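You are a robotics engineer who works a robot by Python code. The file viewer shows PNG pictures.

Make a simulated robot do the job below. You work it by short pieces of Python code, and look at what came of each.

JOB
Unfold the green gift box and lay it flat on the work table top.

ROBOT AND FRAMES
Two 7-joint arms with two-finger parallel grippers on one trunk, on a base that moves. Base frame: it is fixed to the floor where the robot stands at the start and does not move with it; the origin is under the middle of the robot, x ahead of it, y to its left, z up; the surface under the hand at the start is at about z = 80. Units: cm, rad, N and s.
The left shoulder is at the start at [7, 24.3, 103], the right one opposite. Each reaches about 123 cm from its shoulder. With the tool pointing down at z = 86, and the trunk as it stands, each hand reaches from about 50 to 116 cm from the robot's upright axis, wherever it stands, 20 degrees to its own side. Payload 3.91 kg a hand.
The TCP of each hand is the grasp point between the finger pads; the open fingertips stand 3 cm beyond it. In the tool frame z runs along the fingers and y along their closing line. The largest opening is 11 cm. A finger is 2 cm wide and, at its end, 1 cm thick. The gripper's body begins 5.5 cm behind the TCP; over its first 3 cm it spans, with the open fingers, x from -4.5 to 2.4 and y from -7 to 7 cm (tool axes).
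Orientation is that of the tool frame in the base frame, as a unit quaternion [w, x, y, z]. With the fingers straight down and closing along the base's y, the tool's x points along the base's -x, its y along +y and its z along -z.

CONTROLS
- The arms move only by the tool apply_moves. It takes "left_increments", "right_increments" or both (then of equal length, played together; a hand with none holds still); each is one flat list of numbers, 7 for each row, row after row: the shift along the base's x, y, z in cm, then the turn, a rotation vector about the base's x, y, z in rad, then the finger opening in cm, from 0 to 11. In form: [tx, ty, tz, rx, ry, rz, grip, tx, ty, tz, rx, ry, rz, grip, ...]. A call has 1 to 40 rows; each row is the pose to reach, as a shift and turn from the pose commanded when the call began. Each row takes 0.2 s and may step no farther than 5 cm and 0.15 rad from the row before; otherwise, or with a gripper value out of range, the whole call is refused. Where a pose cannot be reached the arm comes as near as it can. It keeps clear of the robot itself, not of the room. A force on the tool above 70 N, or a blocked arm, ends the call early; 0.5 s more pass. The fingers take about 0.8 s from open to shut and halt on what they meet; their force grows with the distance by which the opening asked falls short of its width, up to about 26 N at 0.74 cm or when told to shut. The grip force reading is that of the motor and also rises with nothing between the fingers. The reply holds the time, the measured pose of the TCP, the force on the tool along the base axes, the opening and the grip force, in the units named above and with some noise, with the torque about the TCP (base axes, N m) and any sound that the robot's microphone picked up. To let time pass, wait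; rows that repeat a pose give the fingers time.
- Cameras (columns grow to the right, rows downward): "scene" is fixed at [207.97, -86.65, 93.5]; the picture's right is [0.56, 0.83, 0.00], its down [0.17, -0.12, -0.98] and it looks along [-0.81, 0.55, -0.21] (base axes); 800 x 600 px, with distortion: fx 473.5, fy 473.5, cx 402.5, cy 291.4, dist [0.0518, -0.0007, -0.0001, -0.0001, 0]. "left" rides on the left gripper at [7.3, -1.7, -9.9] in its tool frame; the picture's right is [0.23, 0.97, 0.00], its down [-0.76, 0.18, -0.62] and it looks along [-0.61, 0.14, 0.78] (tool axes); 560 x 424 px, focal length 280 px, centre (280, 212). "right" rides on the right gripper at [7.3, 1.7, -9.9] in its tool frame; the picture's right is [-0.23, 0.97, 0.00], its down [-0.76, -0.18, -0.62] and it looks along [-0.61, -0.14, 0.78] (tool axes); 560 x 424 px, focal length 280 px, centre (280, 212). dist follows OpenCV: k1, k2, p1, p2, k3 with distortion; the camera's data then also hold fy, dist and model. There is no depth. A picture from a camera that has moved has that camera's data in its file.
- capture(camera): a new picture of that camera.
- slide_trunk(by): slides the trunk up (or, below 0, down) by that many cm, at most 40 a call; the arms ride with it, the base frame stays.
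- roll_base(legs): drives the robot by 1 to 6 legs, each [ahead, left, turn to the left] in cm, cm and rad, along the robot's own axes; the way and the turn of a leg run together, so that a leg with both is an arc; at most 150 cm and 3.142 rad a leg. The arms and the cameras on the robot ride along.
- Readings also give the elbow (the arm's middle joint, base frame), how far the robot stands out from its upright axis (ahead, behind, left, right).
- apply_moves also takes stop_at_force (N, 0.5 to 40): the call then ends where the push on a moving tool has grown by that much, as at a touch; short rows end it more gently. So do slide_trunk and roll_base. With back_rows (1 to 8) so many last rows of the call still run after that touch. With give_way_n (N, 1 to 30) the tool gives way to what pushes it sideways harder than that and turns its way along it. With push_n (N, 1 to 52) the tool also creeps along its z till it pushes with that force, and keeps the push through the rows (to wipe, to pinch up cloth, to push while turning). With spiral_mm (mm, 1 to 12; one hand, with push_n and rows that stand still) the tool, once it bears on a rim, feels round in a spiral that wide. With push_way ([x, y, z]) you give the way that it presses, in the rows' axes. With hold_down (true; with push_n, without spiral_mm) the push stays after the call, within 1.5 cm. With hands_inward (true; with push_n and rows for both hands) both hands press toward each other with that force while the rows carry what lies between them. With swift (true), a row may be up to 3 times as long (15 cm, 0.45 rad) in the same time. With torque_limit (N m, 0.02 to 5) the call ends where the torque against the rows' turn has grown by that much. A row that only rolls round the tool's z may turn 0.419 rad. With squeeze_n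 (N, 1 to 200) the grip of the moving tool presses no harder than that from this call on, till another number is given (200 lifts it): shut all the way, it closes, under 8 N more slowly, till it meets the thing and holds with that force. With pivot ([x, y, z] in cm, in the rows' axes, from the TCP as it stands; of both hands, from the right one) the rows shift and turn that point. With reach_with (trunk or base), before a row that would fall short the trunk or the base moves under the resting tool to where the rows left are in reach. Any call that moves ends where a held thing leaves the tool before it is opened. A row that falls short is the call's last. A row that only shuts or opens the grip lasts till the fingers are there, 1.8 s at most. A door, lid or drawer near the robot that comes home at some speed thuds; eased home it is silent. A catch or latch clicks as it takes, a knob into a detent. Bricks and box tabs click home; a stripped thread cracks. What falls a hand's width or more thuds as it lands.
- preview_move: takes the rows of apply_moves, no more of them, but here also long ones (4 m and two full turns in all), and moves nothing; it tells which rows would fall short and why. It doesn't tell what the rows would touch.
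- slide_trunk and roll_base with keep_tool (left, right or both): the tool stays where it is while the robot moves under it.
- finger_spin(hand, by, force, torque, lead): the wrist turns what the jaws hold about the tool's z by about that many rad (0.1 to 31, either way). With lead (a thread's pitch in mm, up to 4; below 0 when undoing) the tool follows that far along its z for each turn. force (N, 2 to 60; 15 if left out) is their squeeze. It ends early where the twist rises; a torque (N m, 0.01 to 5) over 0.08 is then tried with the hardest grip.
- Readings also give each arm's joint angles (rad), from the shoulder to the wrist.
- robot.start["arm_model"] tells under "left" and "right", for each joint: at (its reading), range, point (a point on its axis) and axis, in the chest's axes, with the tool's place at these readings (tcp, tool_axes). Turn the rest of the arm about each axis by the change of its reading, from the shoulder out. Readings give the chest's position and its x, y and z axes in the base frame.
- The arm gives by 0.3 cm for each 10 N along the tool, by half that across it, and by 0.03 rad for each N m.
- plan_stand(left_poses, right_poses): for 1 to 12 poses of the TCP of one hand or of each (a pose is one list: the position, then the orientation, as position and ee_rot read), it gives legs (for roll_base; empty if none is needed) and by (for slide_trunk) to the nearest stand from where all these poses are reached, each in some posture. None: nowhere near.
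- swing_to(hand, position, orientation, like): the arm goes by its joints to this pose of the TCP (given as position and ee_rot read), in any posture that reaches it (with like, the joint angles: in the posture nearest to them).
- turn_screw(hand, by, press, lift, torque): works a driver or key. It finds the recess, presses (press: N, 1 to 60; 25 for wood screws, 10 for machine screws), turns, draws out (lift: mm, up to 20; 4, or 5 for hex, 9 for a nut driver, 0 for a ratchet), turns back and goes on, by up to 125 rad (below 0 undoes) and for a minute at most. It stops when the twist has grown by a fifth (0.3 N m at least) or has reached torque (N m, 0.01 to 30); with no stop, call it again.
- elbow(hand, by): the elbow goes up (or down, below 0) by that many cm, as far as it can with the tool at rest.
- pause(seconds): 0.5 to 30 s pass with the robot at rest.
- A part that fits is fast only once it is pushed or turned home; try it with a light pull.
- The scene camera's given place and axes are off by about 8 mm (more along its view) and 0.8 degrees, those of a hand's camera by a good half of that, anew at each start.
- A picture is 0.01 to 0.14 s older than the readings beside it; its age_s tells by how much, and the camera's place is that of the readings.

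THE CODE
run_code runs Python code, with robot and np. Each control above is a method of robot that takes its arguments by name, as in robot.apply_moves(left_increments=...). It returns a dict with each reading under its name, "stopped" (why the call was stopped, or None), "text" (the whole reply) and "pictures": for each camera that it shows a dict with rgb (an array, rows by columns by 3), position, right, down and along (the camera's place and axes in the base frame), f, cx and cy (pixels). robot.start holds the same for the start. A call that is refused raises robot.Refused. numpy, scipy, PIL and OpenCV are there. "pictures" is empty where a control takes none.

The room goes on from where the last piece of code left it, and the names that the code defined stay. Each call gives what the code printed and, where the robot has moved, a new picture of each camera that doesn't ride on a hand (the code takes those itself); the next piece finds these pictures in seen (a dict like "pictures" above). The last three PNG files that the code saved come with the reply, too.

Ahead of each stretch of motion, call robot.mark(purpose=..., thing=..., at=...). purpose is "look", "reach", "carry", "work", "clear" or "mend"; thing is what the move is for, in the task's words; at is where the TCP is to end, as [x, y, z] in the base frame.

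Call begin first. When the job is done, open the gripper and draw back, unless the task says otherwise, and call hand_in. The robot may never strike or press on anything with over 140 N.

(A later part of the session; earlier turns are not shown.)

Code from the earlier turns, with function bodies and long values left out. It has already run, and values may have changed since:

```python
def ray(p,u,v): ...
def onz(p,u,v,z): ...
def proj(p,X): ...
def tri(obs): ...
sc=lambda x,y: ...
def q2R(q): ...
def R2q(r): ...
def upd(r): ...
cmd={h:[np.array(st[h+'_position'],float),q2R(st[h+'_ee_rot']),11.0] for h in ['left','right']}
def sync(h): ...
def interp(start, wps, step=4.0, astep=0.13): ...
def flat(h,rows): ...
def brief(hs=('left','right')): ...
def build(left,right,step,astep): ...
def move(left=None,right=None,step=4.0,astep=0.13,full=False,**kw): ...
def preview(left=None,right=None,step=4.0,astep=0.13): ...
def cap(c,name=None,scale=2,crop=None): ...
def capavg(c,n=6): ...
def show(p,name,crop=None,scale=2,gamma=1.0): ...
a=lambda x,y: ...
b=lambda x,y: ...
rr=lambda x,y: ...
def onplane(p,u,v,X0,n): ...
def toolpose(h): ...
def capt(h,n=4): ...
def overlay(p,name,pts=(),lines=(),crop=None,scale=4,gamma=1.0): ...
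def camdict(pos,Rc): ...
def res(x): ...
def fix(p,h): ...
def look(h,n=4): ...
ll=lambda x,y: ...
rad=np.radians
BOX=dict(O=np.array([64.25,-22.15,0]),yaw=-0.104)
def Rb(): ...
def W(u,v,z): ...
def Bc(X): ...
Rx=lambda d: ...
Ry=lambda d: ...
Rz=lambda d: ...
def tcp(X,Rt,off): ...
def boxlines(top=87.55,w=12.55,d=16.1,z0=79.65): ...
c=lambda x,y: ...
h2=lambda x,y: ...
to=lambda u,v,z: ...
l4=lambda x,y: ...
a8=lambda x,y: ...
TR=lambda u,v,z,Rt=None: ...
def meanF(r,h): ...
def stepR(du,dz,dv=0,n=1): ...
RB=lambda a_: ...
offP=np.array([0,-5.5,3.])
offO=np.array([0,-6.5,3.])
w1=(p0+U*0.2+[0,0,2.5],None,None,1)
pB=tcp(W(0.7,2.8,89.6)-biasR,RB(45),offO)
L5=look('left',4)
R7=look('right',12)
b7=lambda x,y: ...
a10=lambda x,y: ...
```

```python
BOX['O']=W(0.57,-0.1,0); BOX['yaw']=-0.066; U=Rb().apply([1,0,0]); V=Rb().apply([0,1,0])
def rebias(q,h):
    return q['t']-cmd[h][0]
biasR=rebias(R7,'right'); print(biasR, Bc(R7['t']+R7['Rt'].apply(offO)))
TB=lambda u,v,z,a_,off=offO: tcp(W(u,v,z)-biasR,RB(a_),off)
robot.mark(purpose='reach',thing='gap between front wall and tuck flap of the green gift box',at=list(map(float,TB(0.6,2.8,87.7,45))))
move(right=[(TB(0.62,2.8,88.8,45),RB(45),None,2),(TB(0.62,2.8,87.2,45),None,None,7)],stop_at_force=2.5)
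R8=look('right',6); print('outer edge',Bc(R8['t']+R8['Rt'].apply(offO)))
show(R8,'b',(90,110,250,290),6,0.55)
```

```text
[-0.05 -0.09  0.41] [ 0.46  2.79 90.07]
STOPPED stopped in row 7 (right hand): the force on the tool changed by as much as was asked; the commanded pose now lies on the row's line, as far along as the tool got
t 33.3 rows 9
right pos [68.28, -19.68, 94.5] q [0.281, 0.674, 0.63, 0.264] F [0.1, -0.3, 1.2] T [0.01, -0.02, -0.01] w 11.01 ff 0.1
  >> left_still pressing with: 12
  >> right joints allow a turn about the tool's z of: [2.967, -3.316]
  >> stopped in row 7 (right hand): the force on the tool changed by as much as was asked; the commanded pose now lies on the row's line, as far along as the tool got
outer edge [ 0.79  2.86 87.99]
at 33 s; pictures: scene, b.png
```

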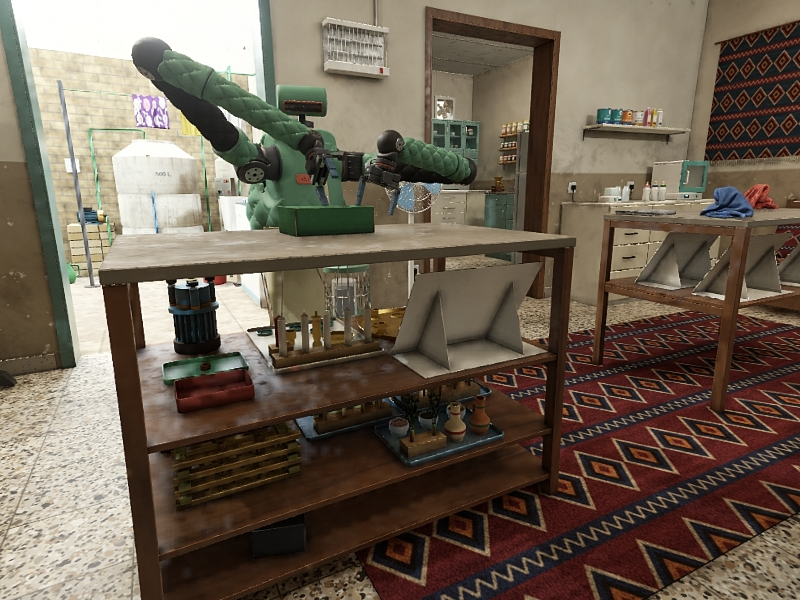

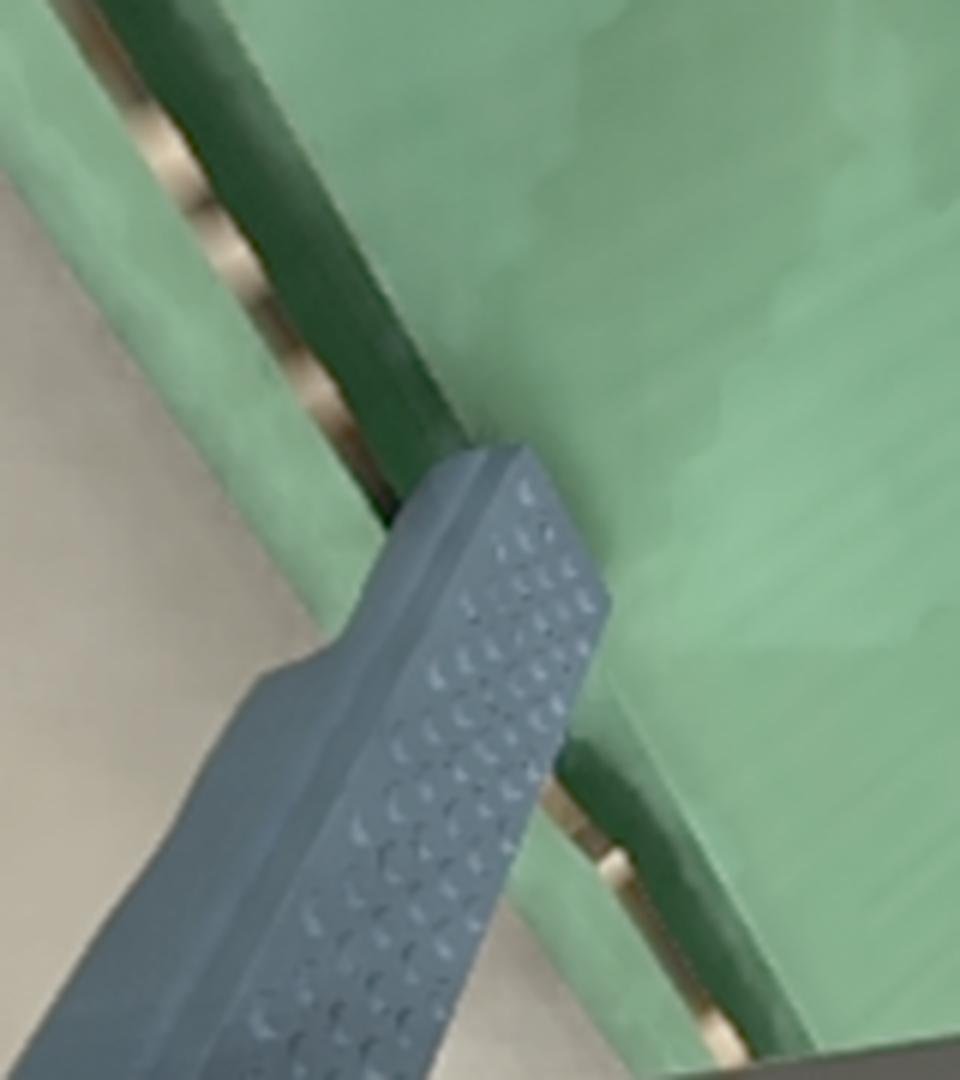

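```python
cmd['right'][1]=RB(45)
biasR=rebias(R8,'right'); print(biasR)
robot.mark(purpose='work',thing='front wall of the green gift box: ease it outward to widen the gap',at=list(map(float,TB(0.1,2.8,87.55,45))))
r=move(right=[(TB(0.5,2.8,87.75,45),None,None,2),(TB(0.05,2.8,87.55,45),None,None,3),(None,None,None,2)],stop_at_force=6)
R8=look('right',6); print('outer edge',Bc(R8['t']+R8['Rt'].apply(offO)))
show(R8,'b',(90,110,250,290),6,0.55)
L5=look('left',4); show(L5,'left',(0,0,280,240),4,0.8)
```

```text
[-0.07 -0.01  0.22]
STOPPED stopped in row 6 (right hand): the force on the tool changed by as much as was asked; the commanded pose now lies on the row's line, as far along as the tool got
t 35.1 rows 7
right pos [67.69, -19.53, 94.26] q [0.28, 0.674, 0.631, 0.263] F [0.7, 0.8, 1.5] T [0.02, 0.03, 0.01] w 11.0 ff 0.2
  >> left_still pressing with: 12
  >> right joints allow a turn about the tool's z of: [2.967, -3.316]
  >> stopped in row 6 (right hand): the force on the tool changed by as much as was asked; the commanded pose now lies on the row's line, as far along as the tool got
outer edge [ 0.14  2.7  87.74]
at 35 s; pictures: scene, b.png, left.png
```

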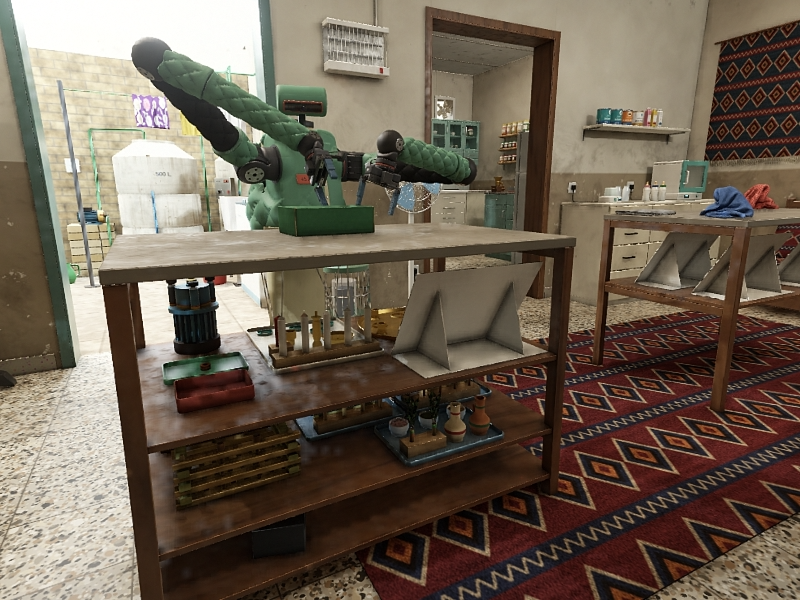

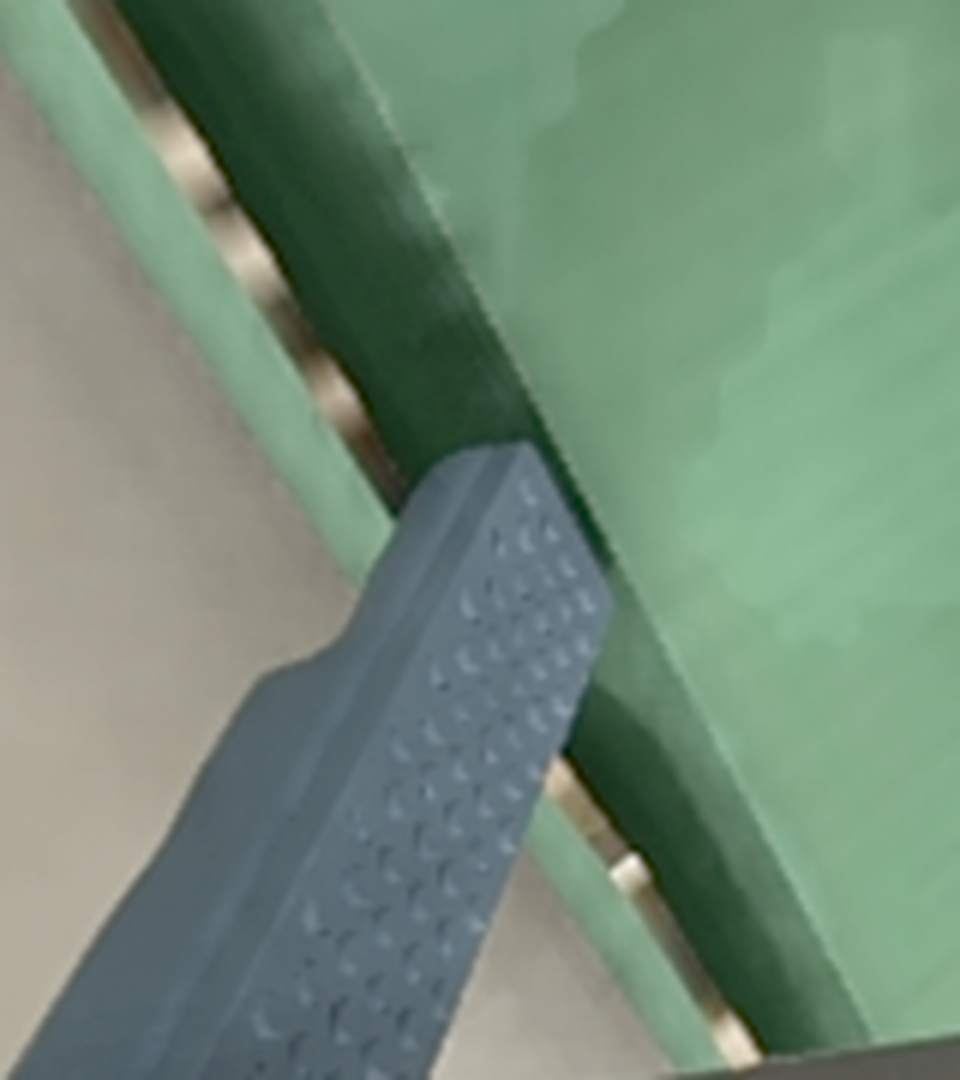

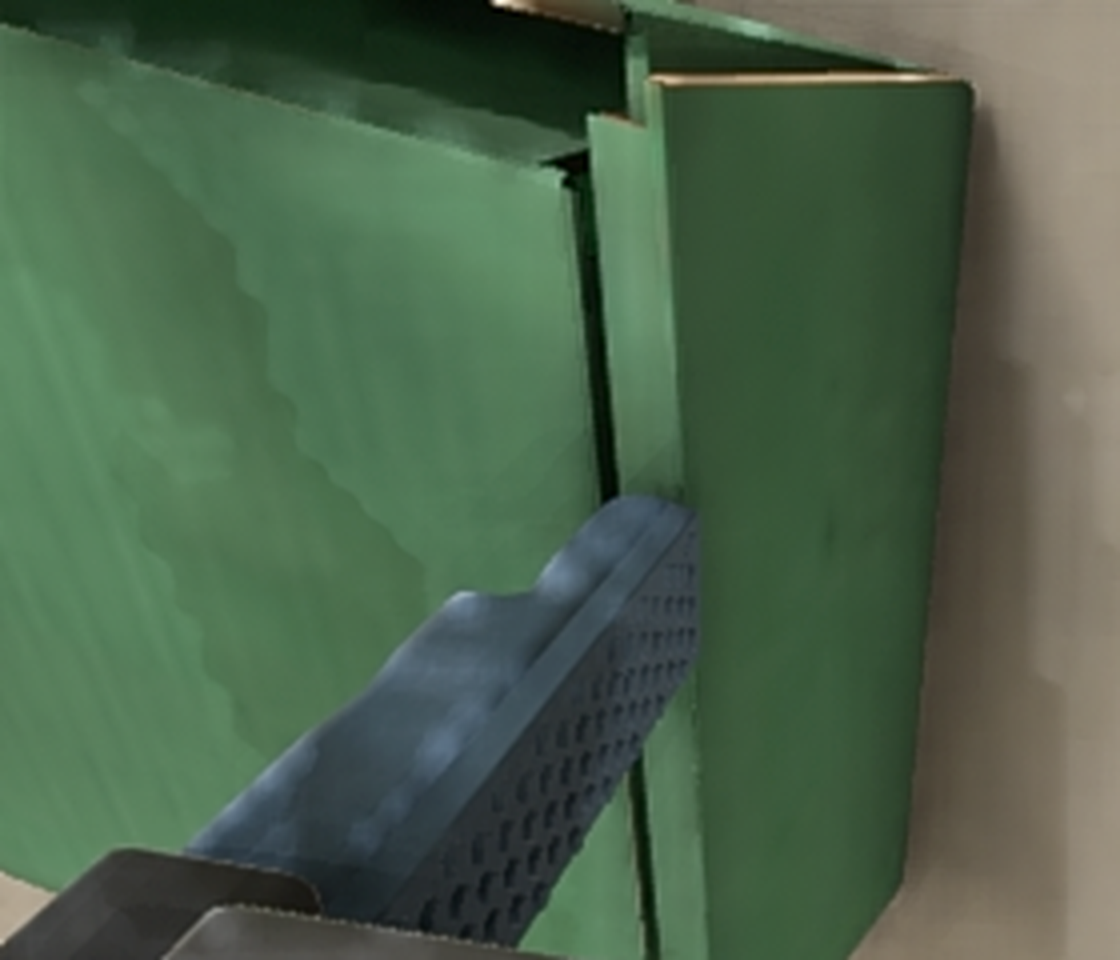

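```python
b6=lambda x,y:(90+x/6-.5,110+y/6-.5)
print('lid edge',[Bc(onz(R8,*uv,88.2)) for uv in [b6(322,0),b6(530,400),b6(680,680),b6(880,1040)]])
print('wall inner',[Bc(onz(R8,*uv,88.05)) for uv in [b6(113,0),b6(410,490),b6(565,755),b6(765,1055)]])
print('wall outer',[Bc(onz(R8,*uv,88.05)) for uv in [b6(68,0),b6(398,525),b6(548,800),b6(722,1062)]])
show(R8,'right',None,2.5,0.55)
```

```text
lid edge [array([ 1.16,  7.57, 88.2 ]), array([ 1.12,  3.86, 88.2 ]), array([ 1.13,  0.38, 88.2 ]), array([ 1.23, -5.87, 88.2 ])]
wall inner [array([-0.17,  8.09, 88.05]), array([-0.17,  3.64, 88.05]), array([-0.22,  0.35, 88.05]), array([-0.05, -4.86, 88.05])]
wall outer [array([-0.44,  8.2 , 88.05]), array([-0.42,  3.41, 88.05]), array([-0.59,  0.02, 88.05]), array([-0.51, -4.47, 88.05])]
at 35 s; pictures: right.png
```

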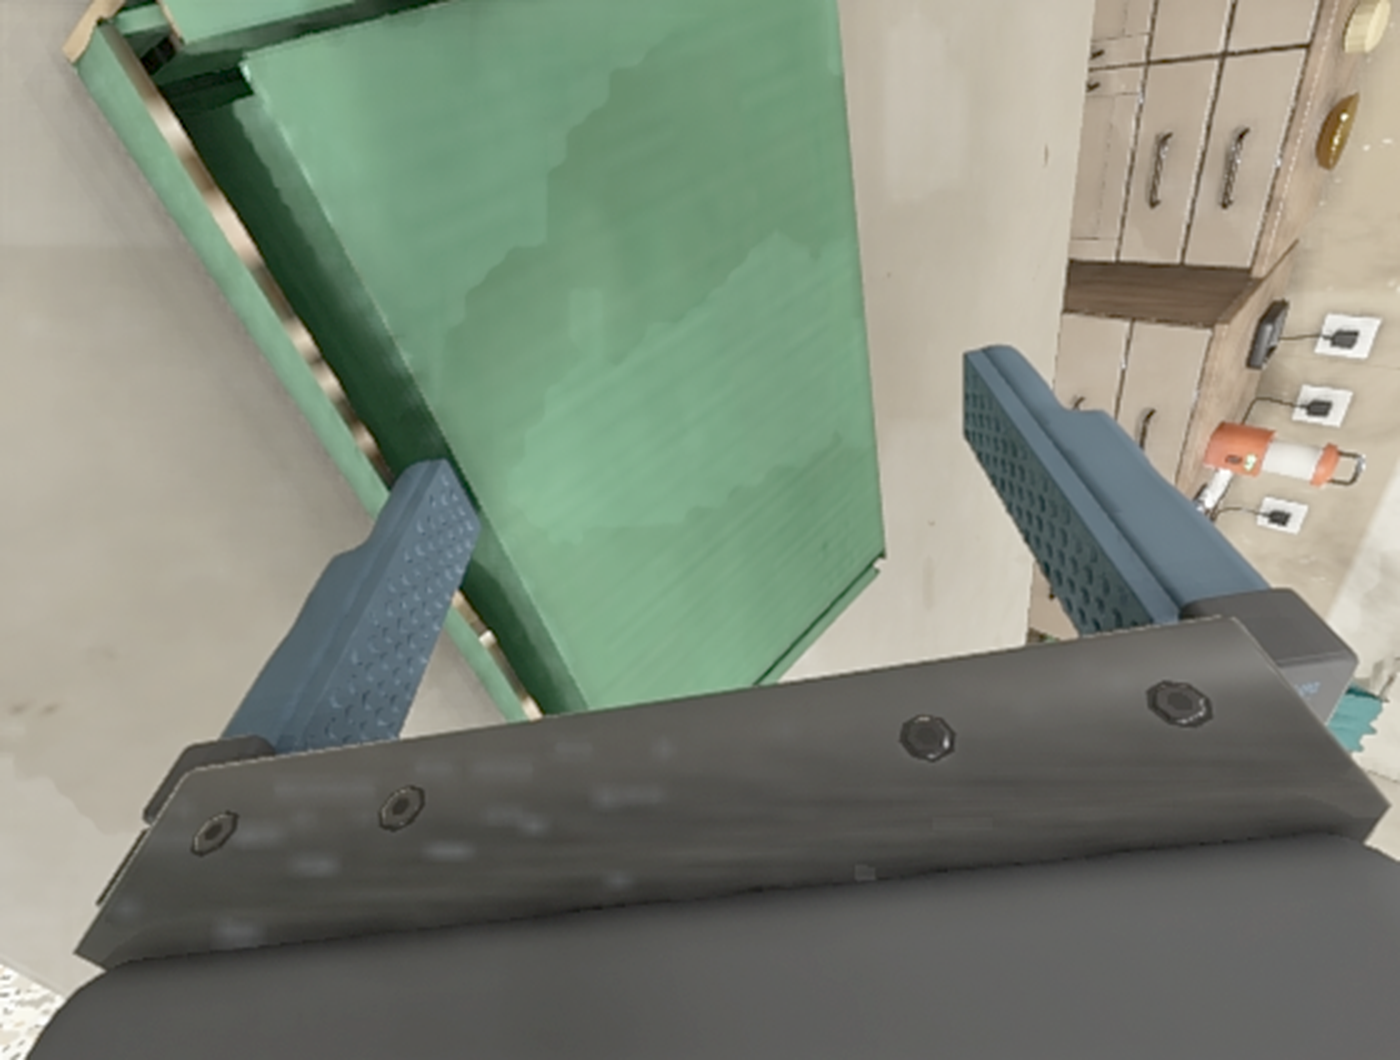

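```python
cmd['right'][1]=RB(45)
biasR=rebias(R8,'right'); print(biasR)
E=np.array([-0.12,88.05])
def slide(a_,s,E=E):
    return (TB(E[0]+s*np.sin(rad(a_)),2.8,E[1]-s*np.cos(rad(a_)),a_),RB(a_),None)
robot.mark(purpose='reach',thing='tuck flap of the green gift box, with the pad',at=list(map(float,slide(14,2.0)[0])))
r=move(right=[slide(35,0.45),slide(28,0.5),slide(21,0.55),slide(14,0.6)])
R9=look('right',4); print('outer edge',Bc(R9['t']+R9['Rt'].apply(offO)))
show(R9,'a',(90,110,250,290),6,0.55)
```

```text
[-0.12 -0.28  0.21]
t 36.6 rows 5
right pos [70.63, -19.68, 91.71] q [0.089, 0.724, 0.679, 0.083] F [-0.2, -0.6, -0.1] T [0.0, 0.04, -0.02] w 11.01 ff 0.1
  >> left_still pressing with: 12
  >> right joints allow a turn about the tool's z of: [3.316, -2.618]
outer edge [-0.03  3.13 87.27]
at 37 s; pictures: scene, a.png
```

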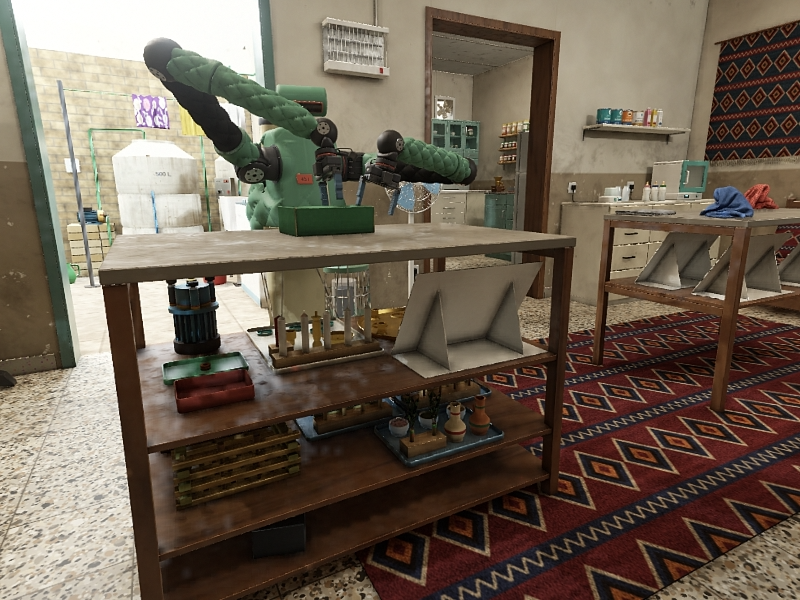

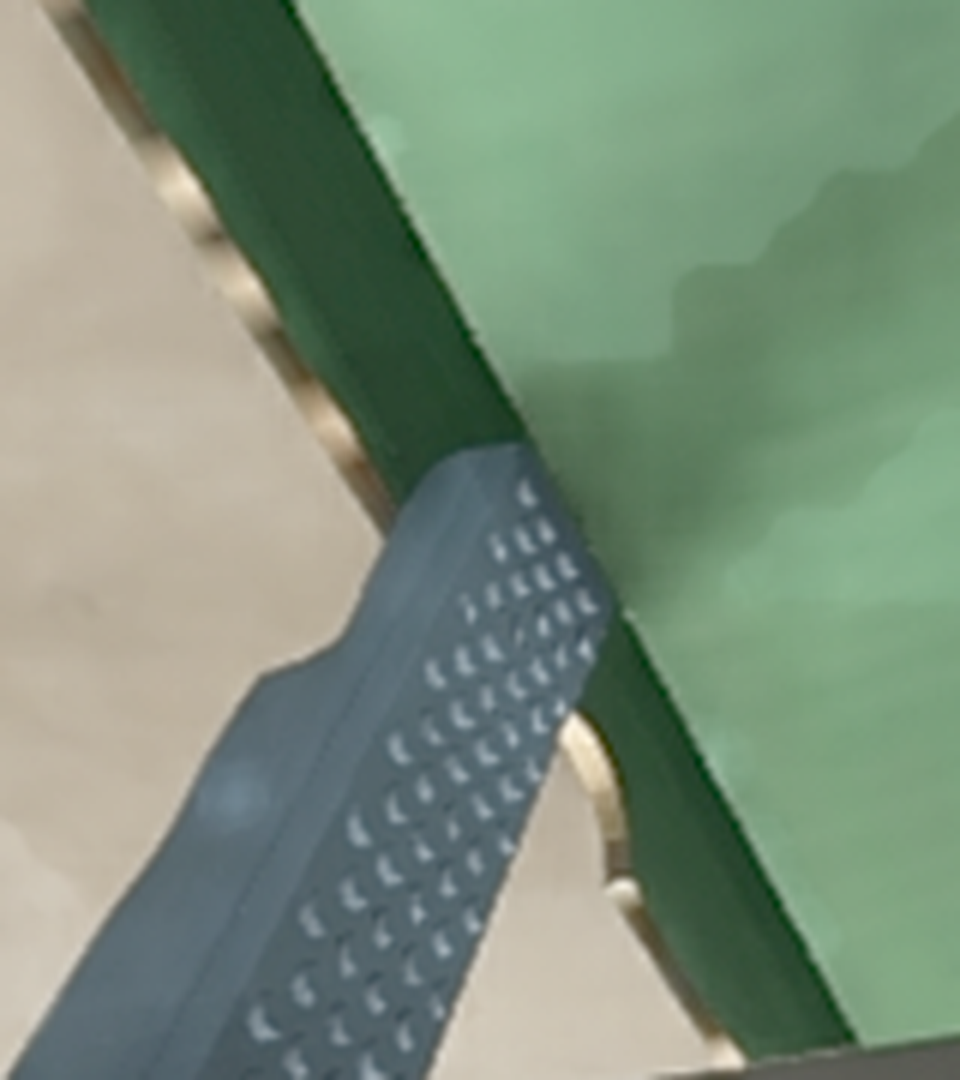

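```python
biasR=rebias(R9,'right'); print(biasR)
p0=cmd['right'][0].copy(); zt=RB(14).apply([0,0,1])
r=move(right=[(p0+zt*1.2+U*0.05,None,None,4),(None,None,None,3)],stop_at_force=8)
R9=look('right',4); print('outer edge',Bc(R9['t']+R9['Rt'].apply(offO)))
show(R9,'a',(90,110,250,290),6,0.55)
L5=look('left',4); show(L5,'left',(0,0,280,240),4,0.7)
```

```text
[-0.15  0.03  0.  ]
STOPPED stopped in row 4 (right hand): the force on the tool changed by as much as was asked; the commanded pose now lies on the row's line, as far along as the tool got
t 37.9 rows 7
right pos [70.68, -19.62, 91.21] q [0.087, 0.725, 0.679, 0.082] F [-2.6, -0.3, -0.7] T [-0.03, 0.1, 0.02] w 11.01 ff 0.1
  >> left_still pressing with: 12
  >> right joints allow a turn about the tool's z of: [3.316, -2.618]
  >> stopped in row 4 (right hand): the force on the tool changed by as much as was asked; the commanded pose now lies on the row's line, as far along as the tool got
outer edge [ 0.05  2.97 86.84]
at 38 s; pictures: scene, a.png, left.png
```

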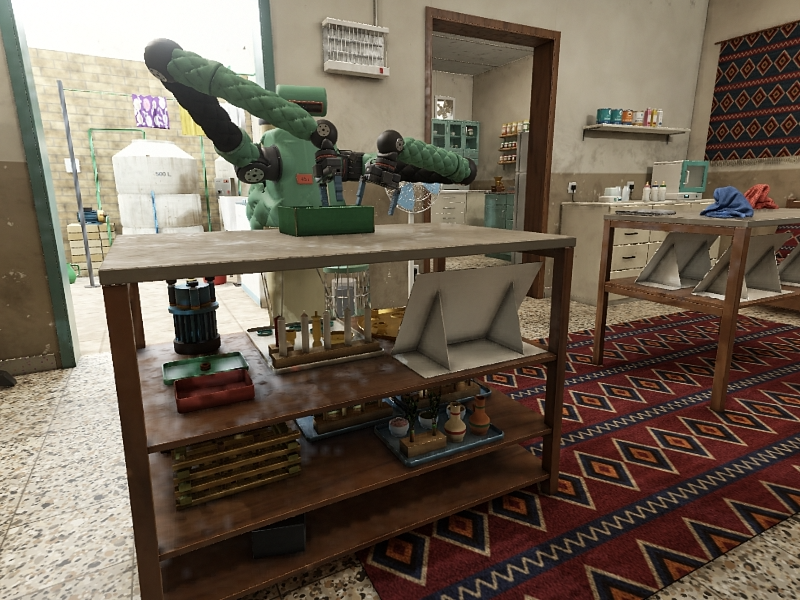

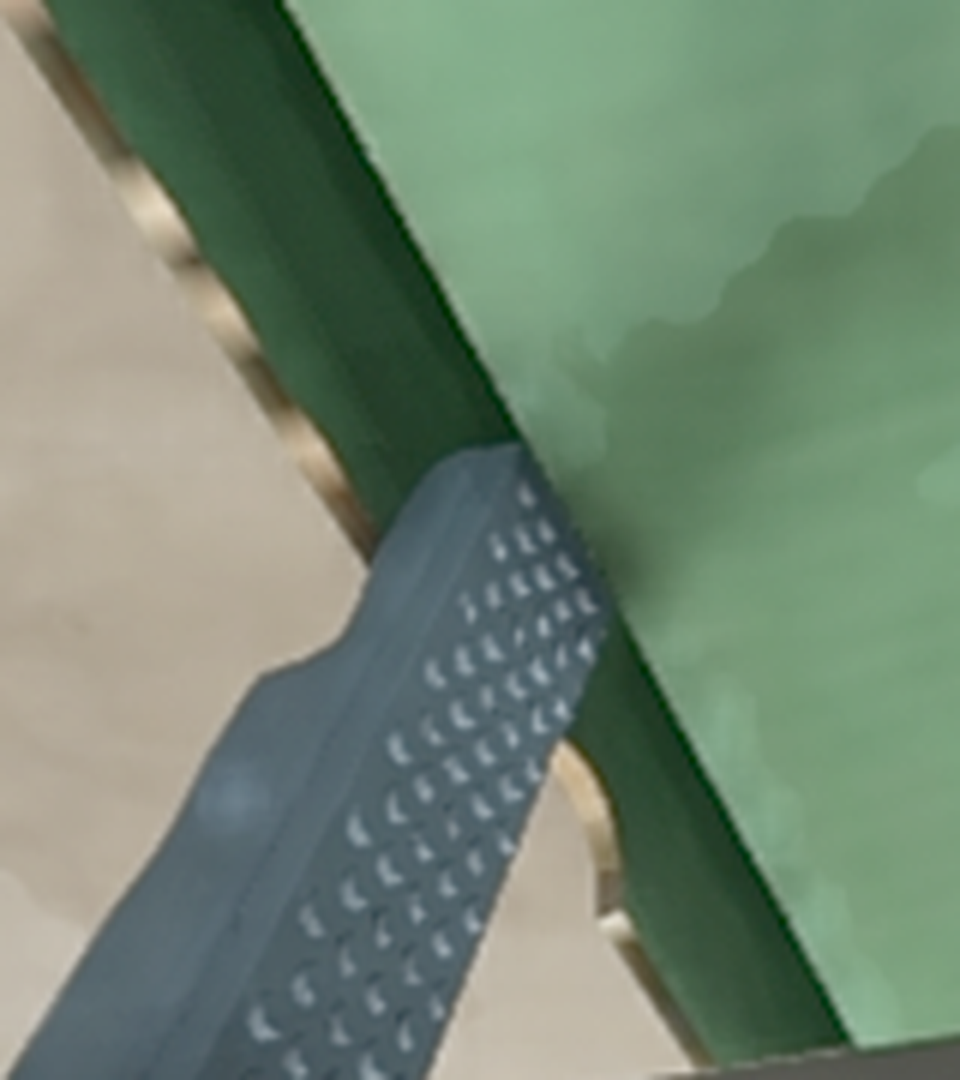

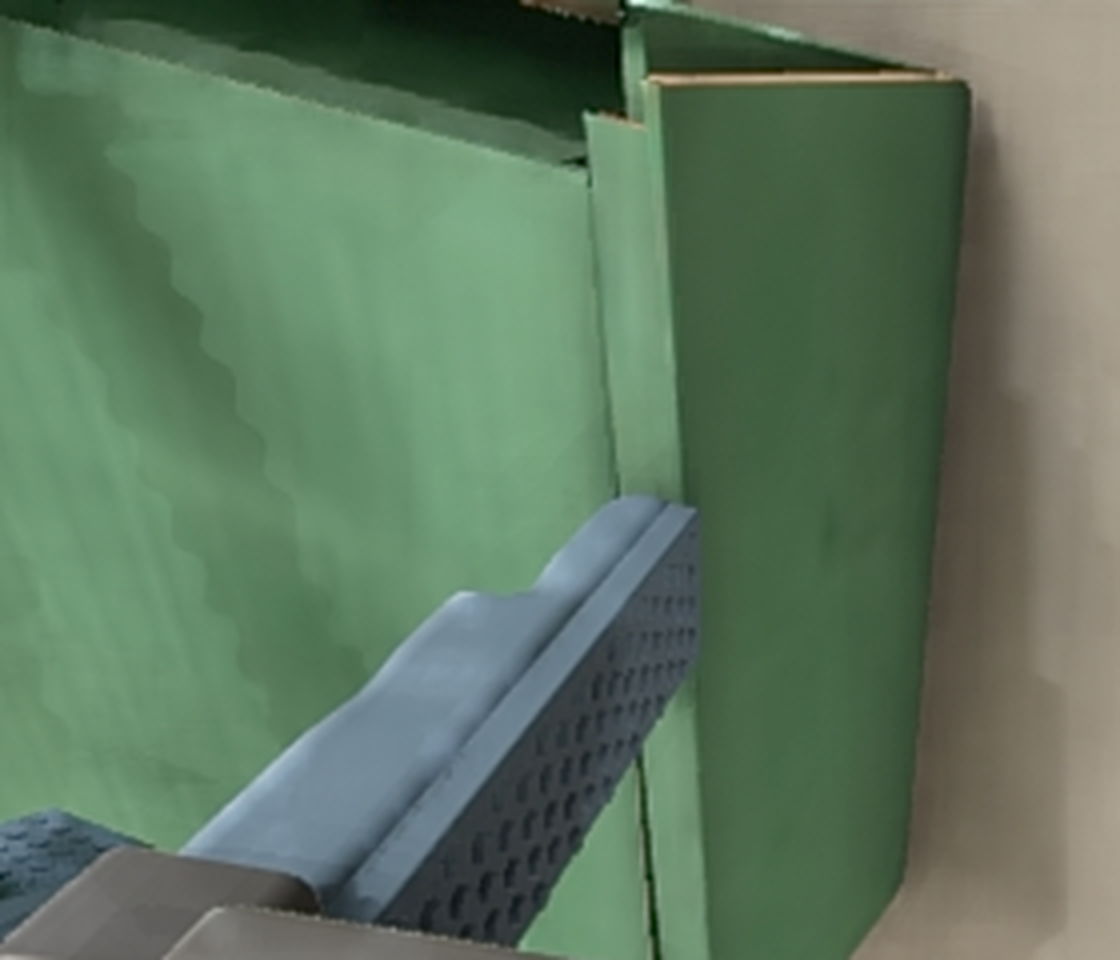

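```python
cmd['right'][1]=RB(14)
biasR=rebias(R9,'right'); print(biasR)
c0=Bc(R9['t']+R9['Rt'].apply(offP)); H=np.array([16.55,87.9])
r0=np.hypot(H[0]-c0[0],c0[2]-H[1]); th0=np.degrees(np.arctan2(c0[2]-H[1],H[0]-c0[0])); print(c0,r0,th0)
def arc(th,r_,a_=14): return (TB(H[0]-r_*np.cos(rad(th)),c0[1],H[1]+r_*np.sin(rad(th)),a_,offP),RB(a_),None)
robot.mark(purpose='work',thing='lid of the green gift box: lift it open',at=list(map(float,arc(7,r0-0.2)[0])))
r=move(right=[arc(th0+1,r0-0.15),arc(0,r0-0.2),arc(2.5,r0-0.22),arc(5,r0-0.24),arc(7,r0-0.25),(None,None,None,2)])
R9=look('right',4); print('pad edge',Bc(R9['t']+R9['Rt'].apply(offP)))
show(R9,'right',None,2,0.6)
L5=look('left',4); show(L5,'left',(0,0,280,240),4,0.7)
```

```text
[-0.04 -0.11  0.09]
[ 1.02  2.97 87.08] 15.550071776689002 -3.0202988708227023
t 39.4 rows 7
right pos [71.08, -19.76, 93.91] q [0.088, 0.725, 0.678, 0.084] F [0.8, -0.3, 1.0] T [0.04, 0.01, 0.0] w 11.01 ff 0.0
  >> left_mean force: [2.79, -1.56, 12.33]
  >> left_still pressing with: 12
  >> right_mean force: [-0.27, -0.16, -0.13]
  >> right joints allow a turn about the tool's z of: [3.316, -2.618]
pad edge [ 1.5   2.97 89.8 ]
at 39 s; pictures: scene, right.png, left.png
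```

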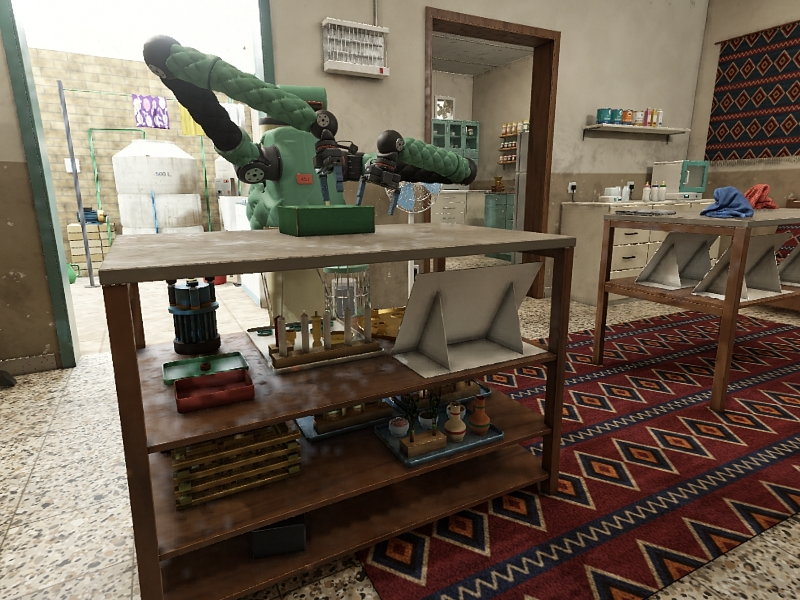

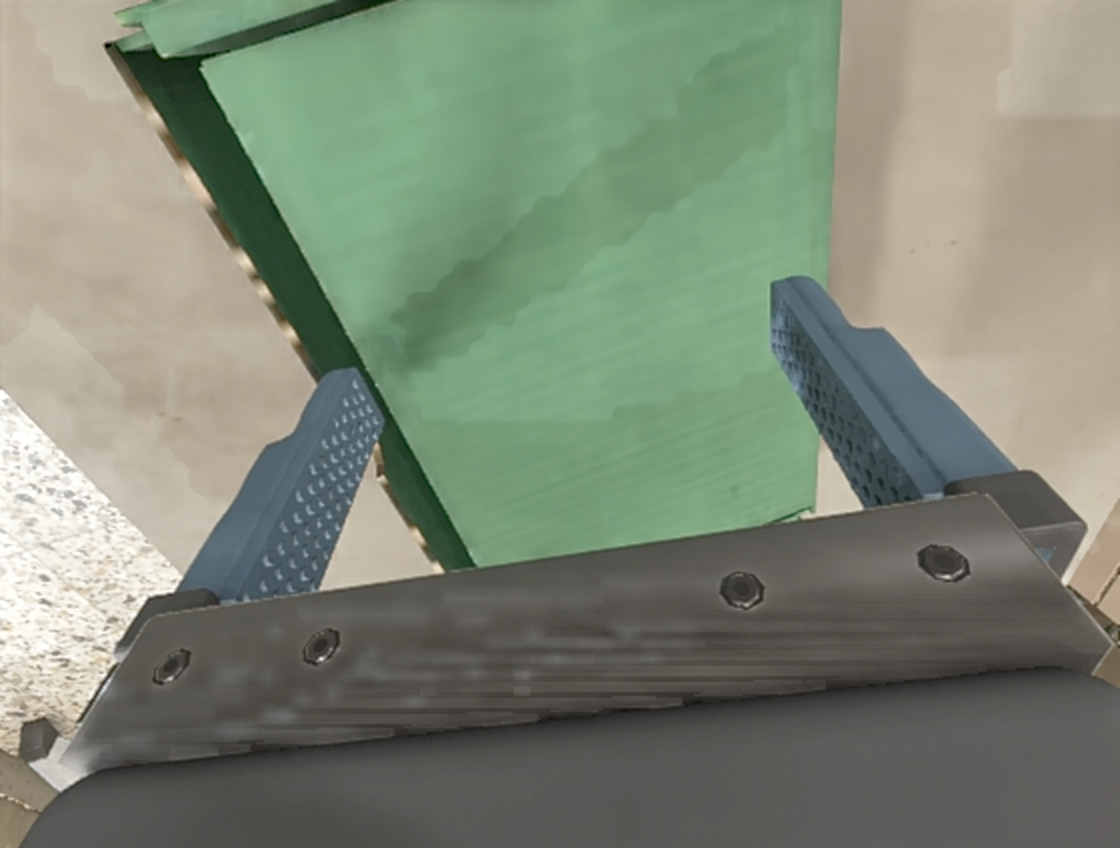

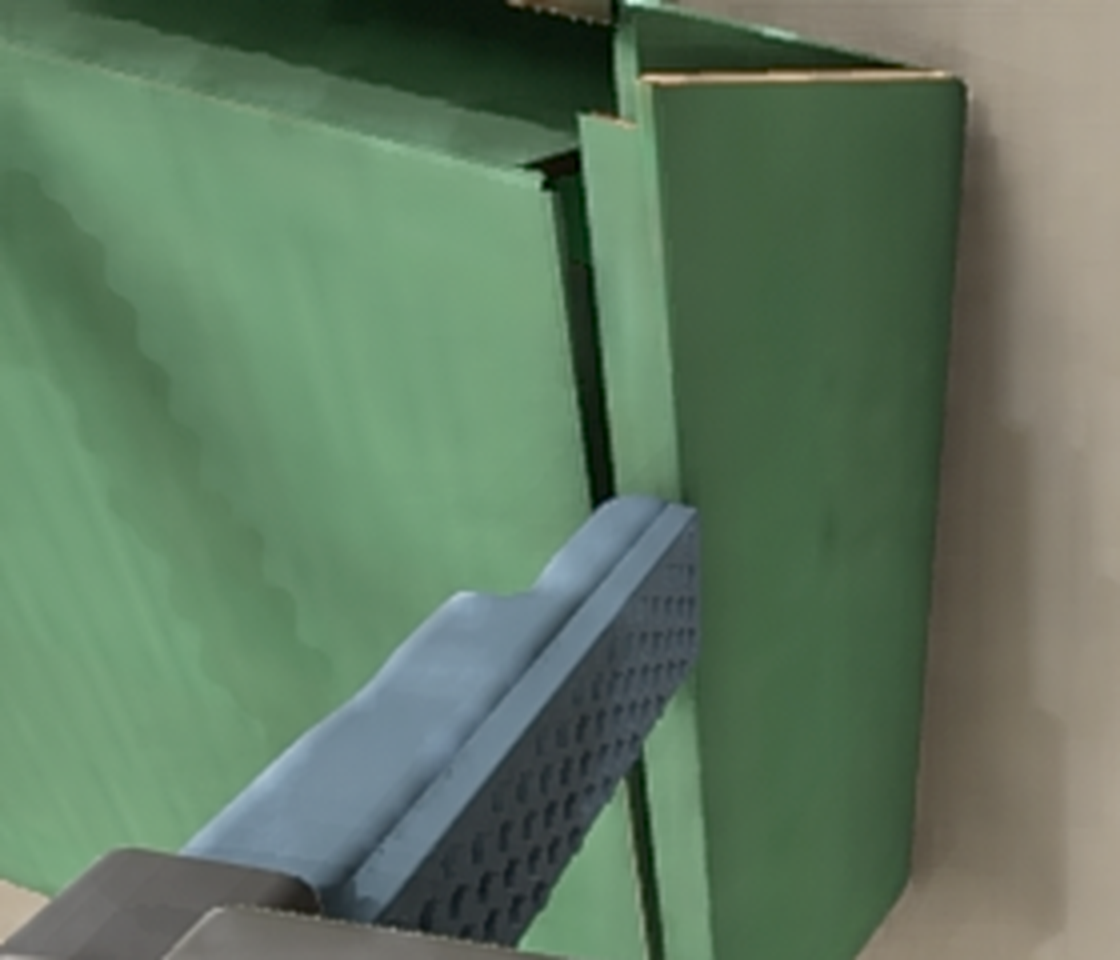

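```python
R9=look('right',12); L5=look('left',12)
print('lid corner',[(lambda t:(Bc(t[0]),t[1]))(tri([(R9,*h2(200,69)),(L5,*l4(543,174))]))], 'strip corner',Bc(tri([(R9,*h2(160,57)),(L5,*l4(579,115))])[0]))
for z in (88.05,88.3):
    print(z,'lid edge',[Bc(onz(R9,*h2(*uv),z)) for uv in [(200,69),(290,235),(358,366),(400,440),(475,563)]])
print('wall inner',[Bc(onz(R9,*h2(*uv),88.05)) for uv in [(122,52),(215,205),(320,375),(385,480),(445,570)]])
print('lid back',[Bc(onz(R9,*h2(*uv),88.05)) for uv in [(841,0),(829,270),(815,510)]])
show(R9,'a',(40,0,220,110),7,0.45)
show(L5,'left',(90,0,200,110),10,0.5)
```

```text
lid corner [(array([ 1.12, 11.04, 87.81]), [array([ 0.8, -1.3]), array([-1.2, -1.7])])] strip corner [ 0.48 11.45 87.74]
88.05 lid edge [array([ 1.12, 11.  , 88.05]), array([ 1.15,  7.21, 88.05]), array([ 1.09,  3.1 , 88.05]), array([ 1.15,  0.05, 88.05]), array([ 1.49, -6.91, 88.05])]
88.3 lid edge [array([ 1.19, 10.99, 88.3 ]), array([ 1.21,  7.27, 88.3 ]), array([ 1.16,  3.22, 88.3 ]), array([ 1.22,  0.21, 88.3 ]), array([ 1.55, -6.63, 88.3 ])]
wall inner [array([-0.17, 11.63, 88.05]), array([-0.14,  8.38, 88.05]), array([-0.06,  3.21, 88.05]), array([ 0.02, -1.35, 88.05]), array([ 0.26, -6.71, 88.05])]
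lid back [array([16.69,  8.66, 88.05]), array([16.87,  1.06, 88.05]), array([ 16.99, -11.23,  88.05])]
at 39 s; pictures: a.png, left.png
```

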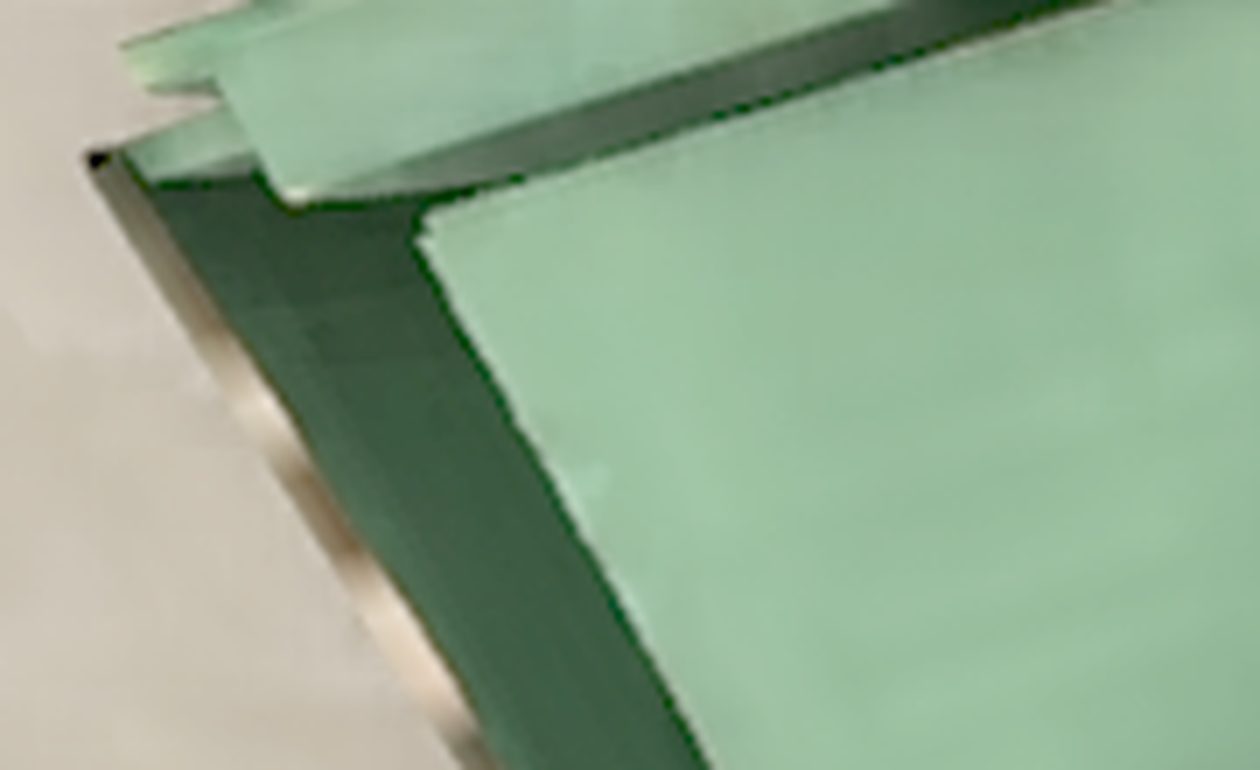

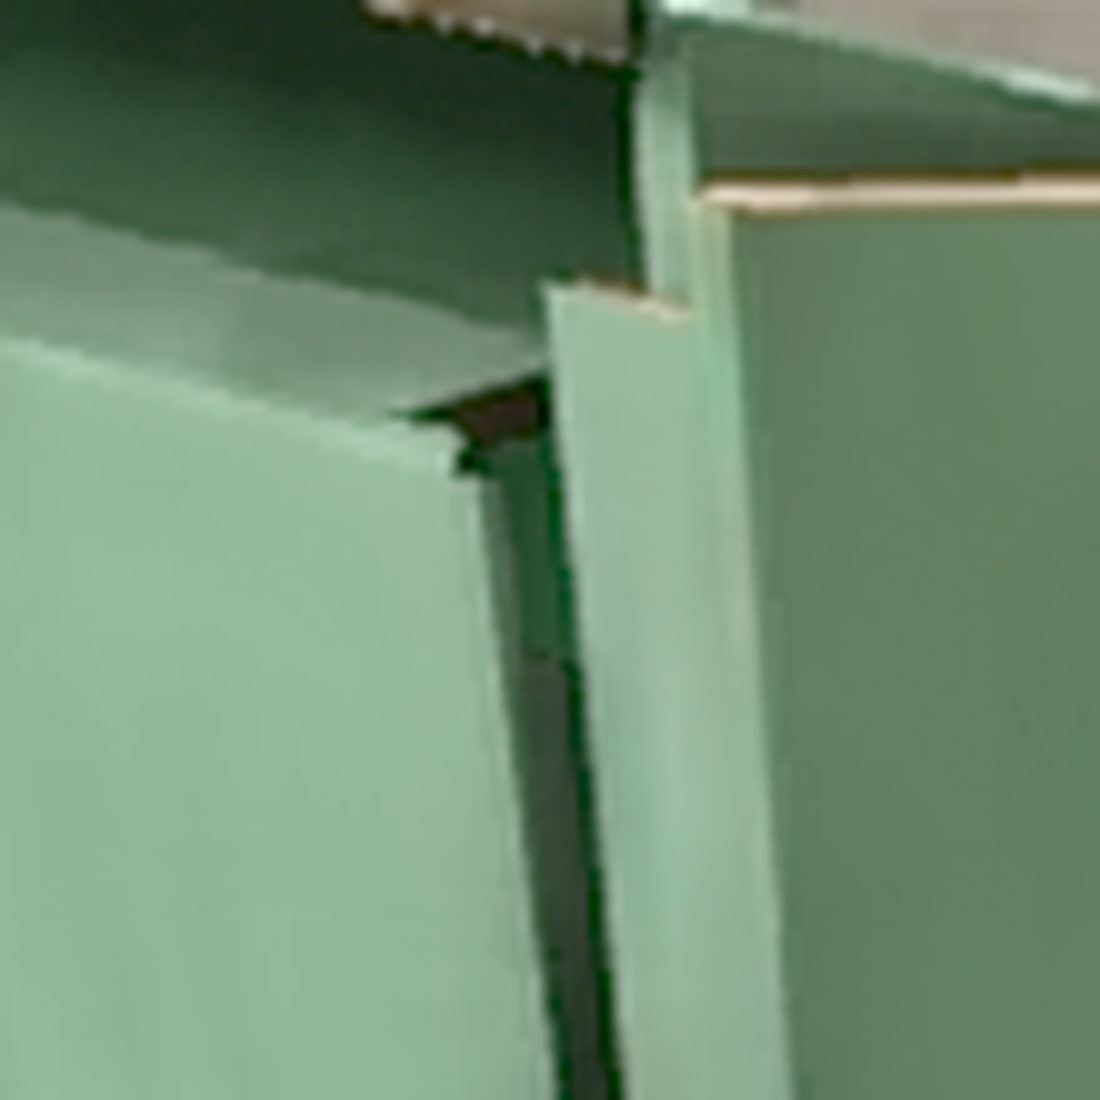

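```python
robot.mark(purpose='mend',thing='tuck flap of the green gift box, with a firmer hold after the pad slipped',at=list(map(float,cmd['right'][0]+[-0.5,0,-2.6])))
r=move(left=[(None,None,None,6)],push_n=25,push_way=[0,0,-1],hold_down=True)
BOX['O']=W(0.15,0,0); BOX['yaw']+=0.018; U=Rb().apply([1,0,0]); V=Rb().apply([0,1,0])
R9=look('right',4); biasR=rebias(R9,'right'); print(biasR)
print('lid edge',[Bc(onz(R9,*h2(*uv),88.2)) for uv in [(200,69),(290,235),(358,366),(400,440),(475,563)]])
print('wall inner',[Bc(onz(R9,*h2(*uv),88.05)) for uv in [(122,52),(215,205),(320,375),(385,480),(445,570)]])
L5=look('left',4); show(L5,'left',(0,0,280,240),4,0.7); show(R9,'right',None,2,0.6)
```

```text
t 40.8 rows 6
left pos [71.37, -3.75, 89.05] q [-0.001, 0.05, 0.986, -0.157] F [0.9, -0.7, 24.5] T [-1.55, 0.02, 0.16] w 11.0 ff 0.4
  >> left_mean force: [2.02, -0.4, 21.66]
  >> left_still pressing with: 25
  >> right_mean force: [-0.09, 0.01, 0.12]
  >> left joints allow a turn about the tool's z of: [1.047, -4.887]
[ 0.07 -0.12  0.12]
lid edge [array([ 1.2 , 10.99, 88.2 ]), array([ 1.15,  7.25, 88.2 ]), array([ 1.02,  3.18, 88.2 ]), array([ 1.03,  0.15, 88.2 ]), array([ 1.24, -6.74, 88.2 ])]
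wall inner [array([-0.12, 11.66, 88.05]), array([-0.15,  8.41, 88.05]), array([-0.16,  3.23, 88.05]), array([-0.17, -1.32, 88.05]), array([-0.02, -6.68, 88.05])]
at 41 s; pictures: scene, left.png, right.png
```

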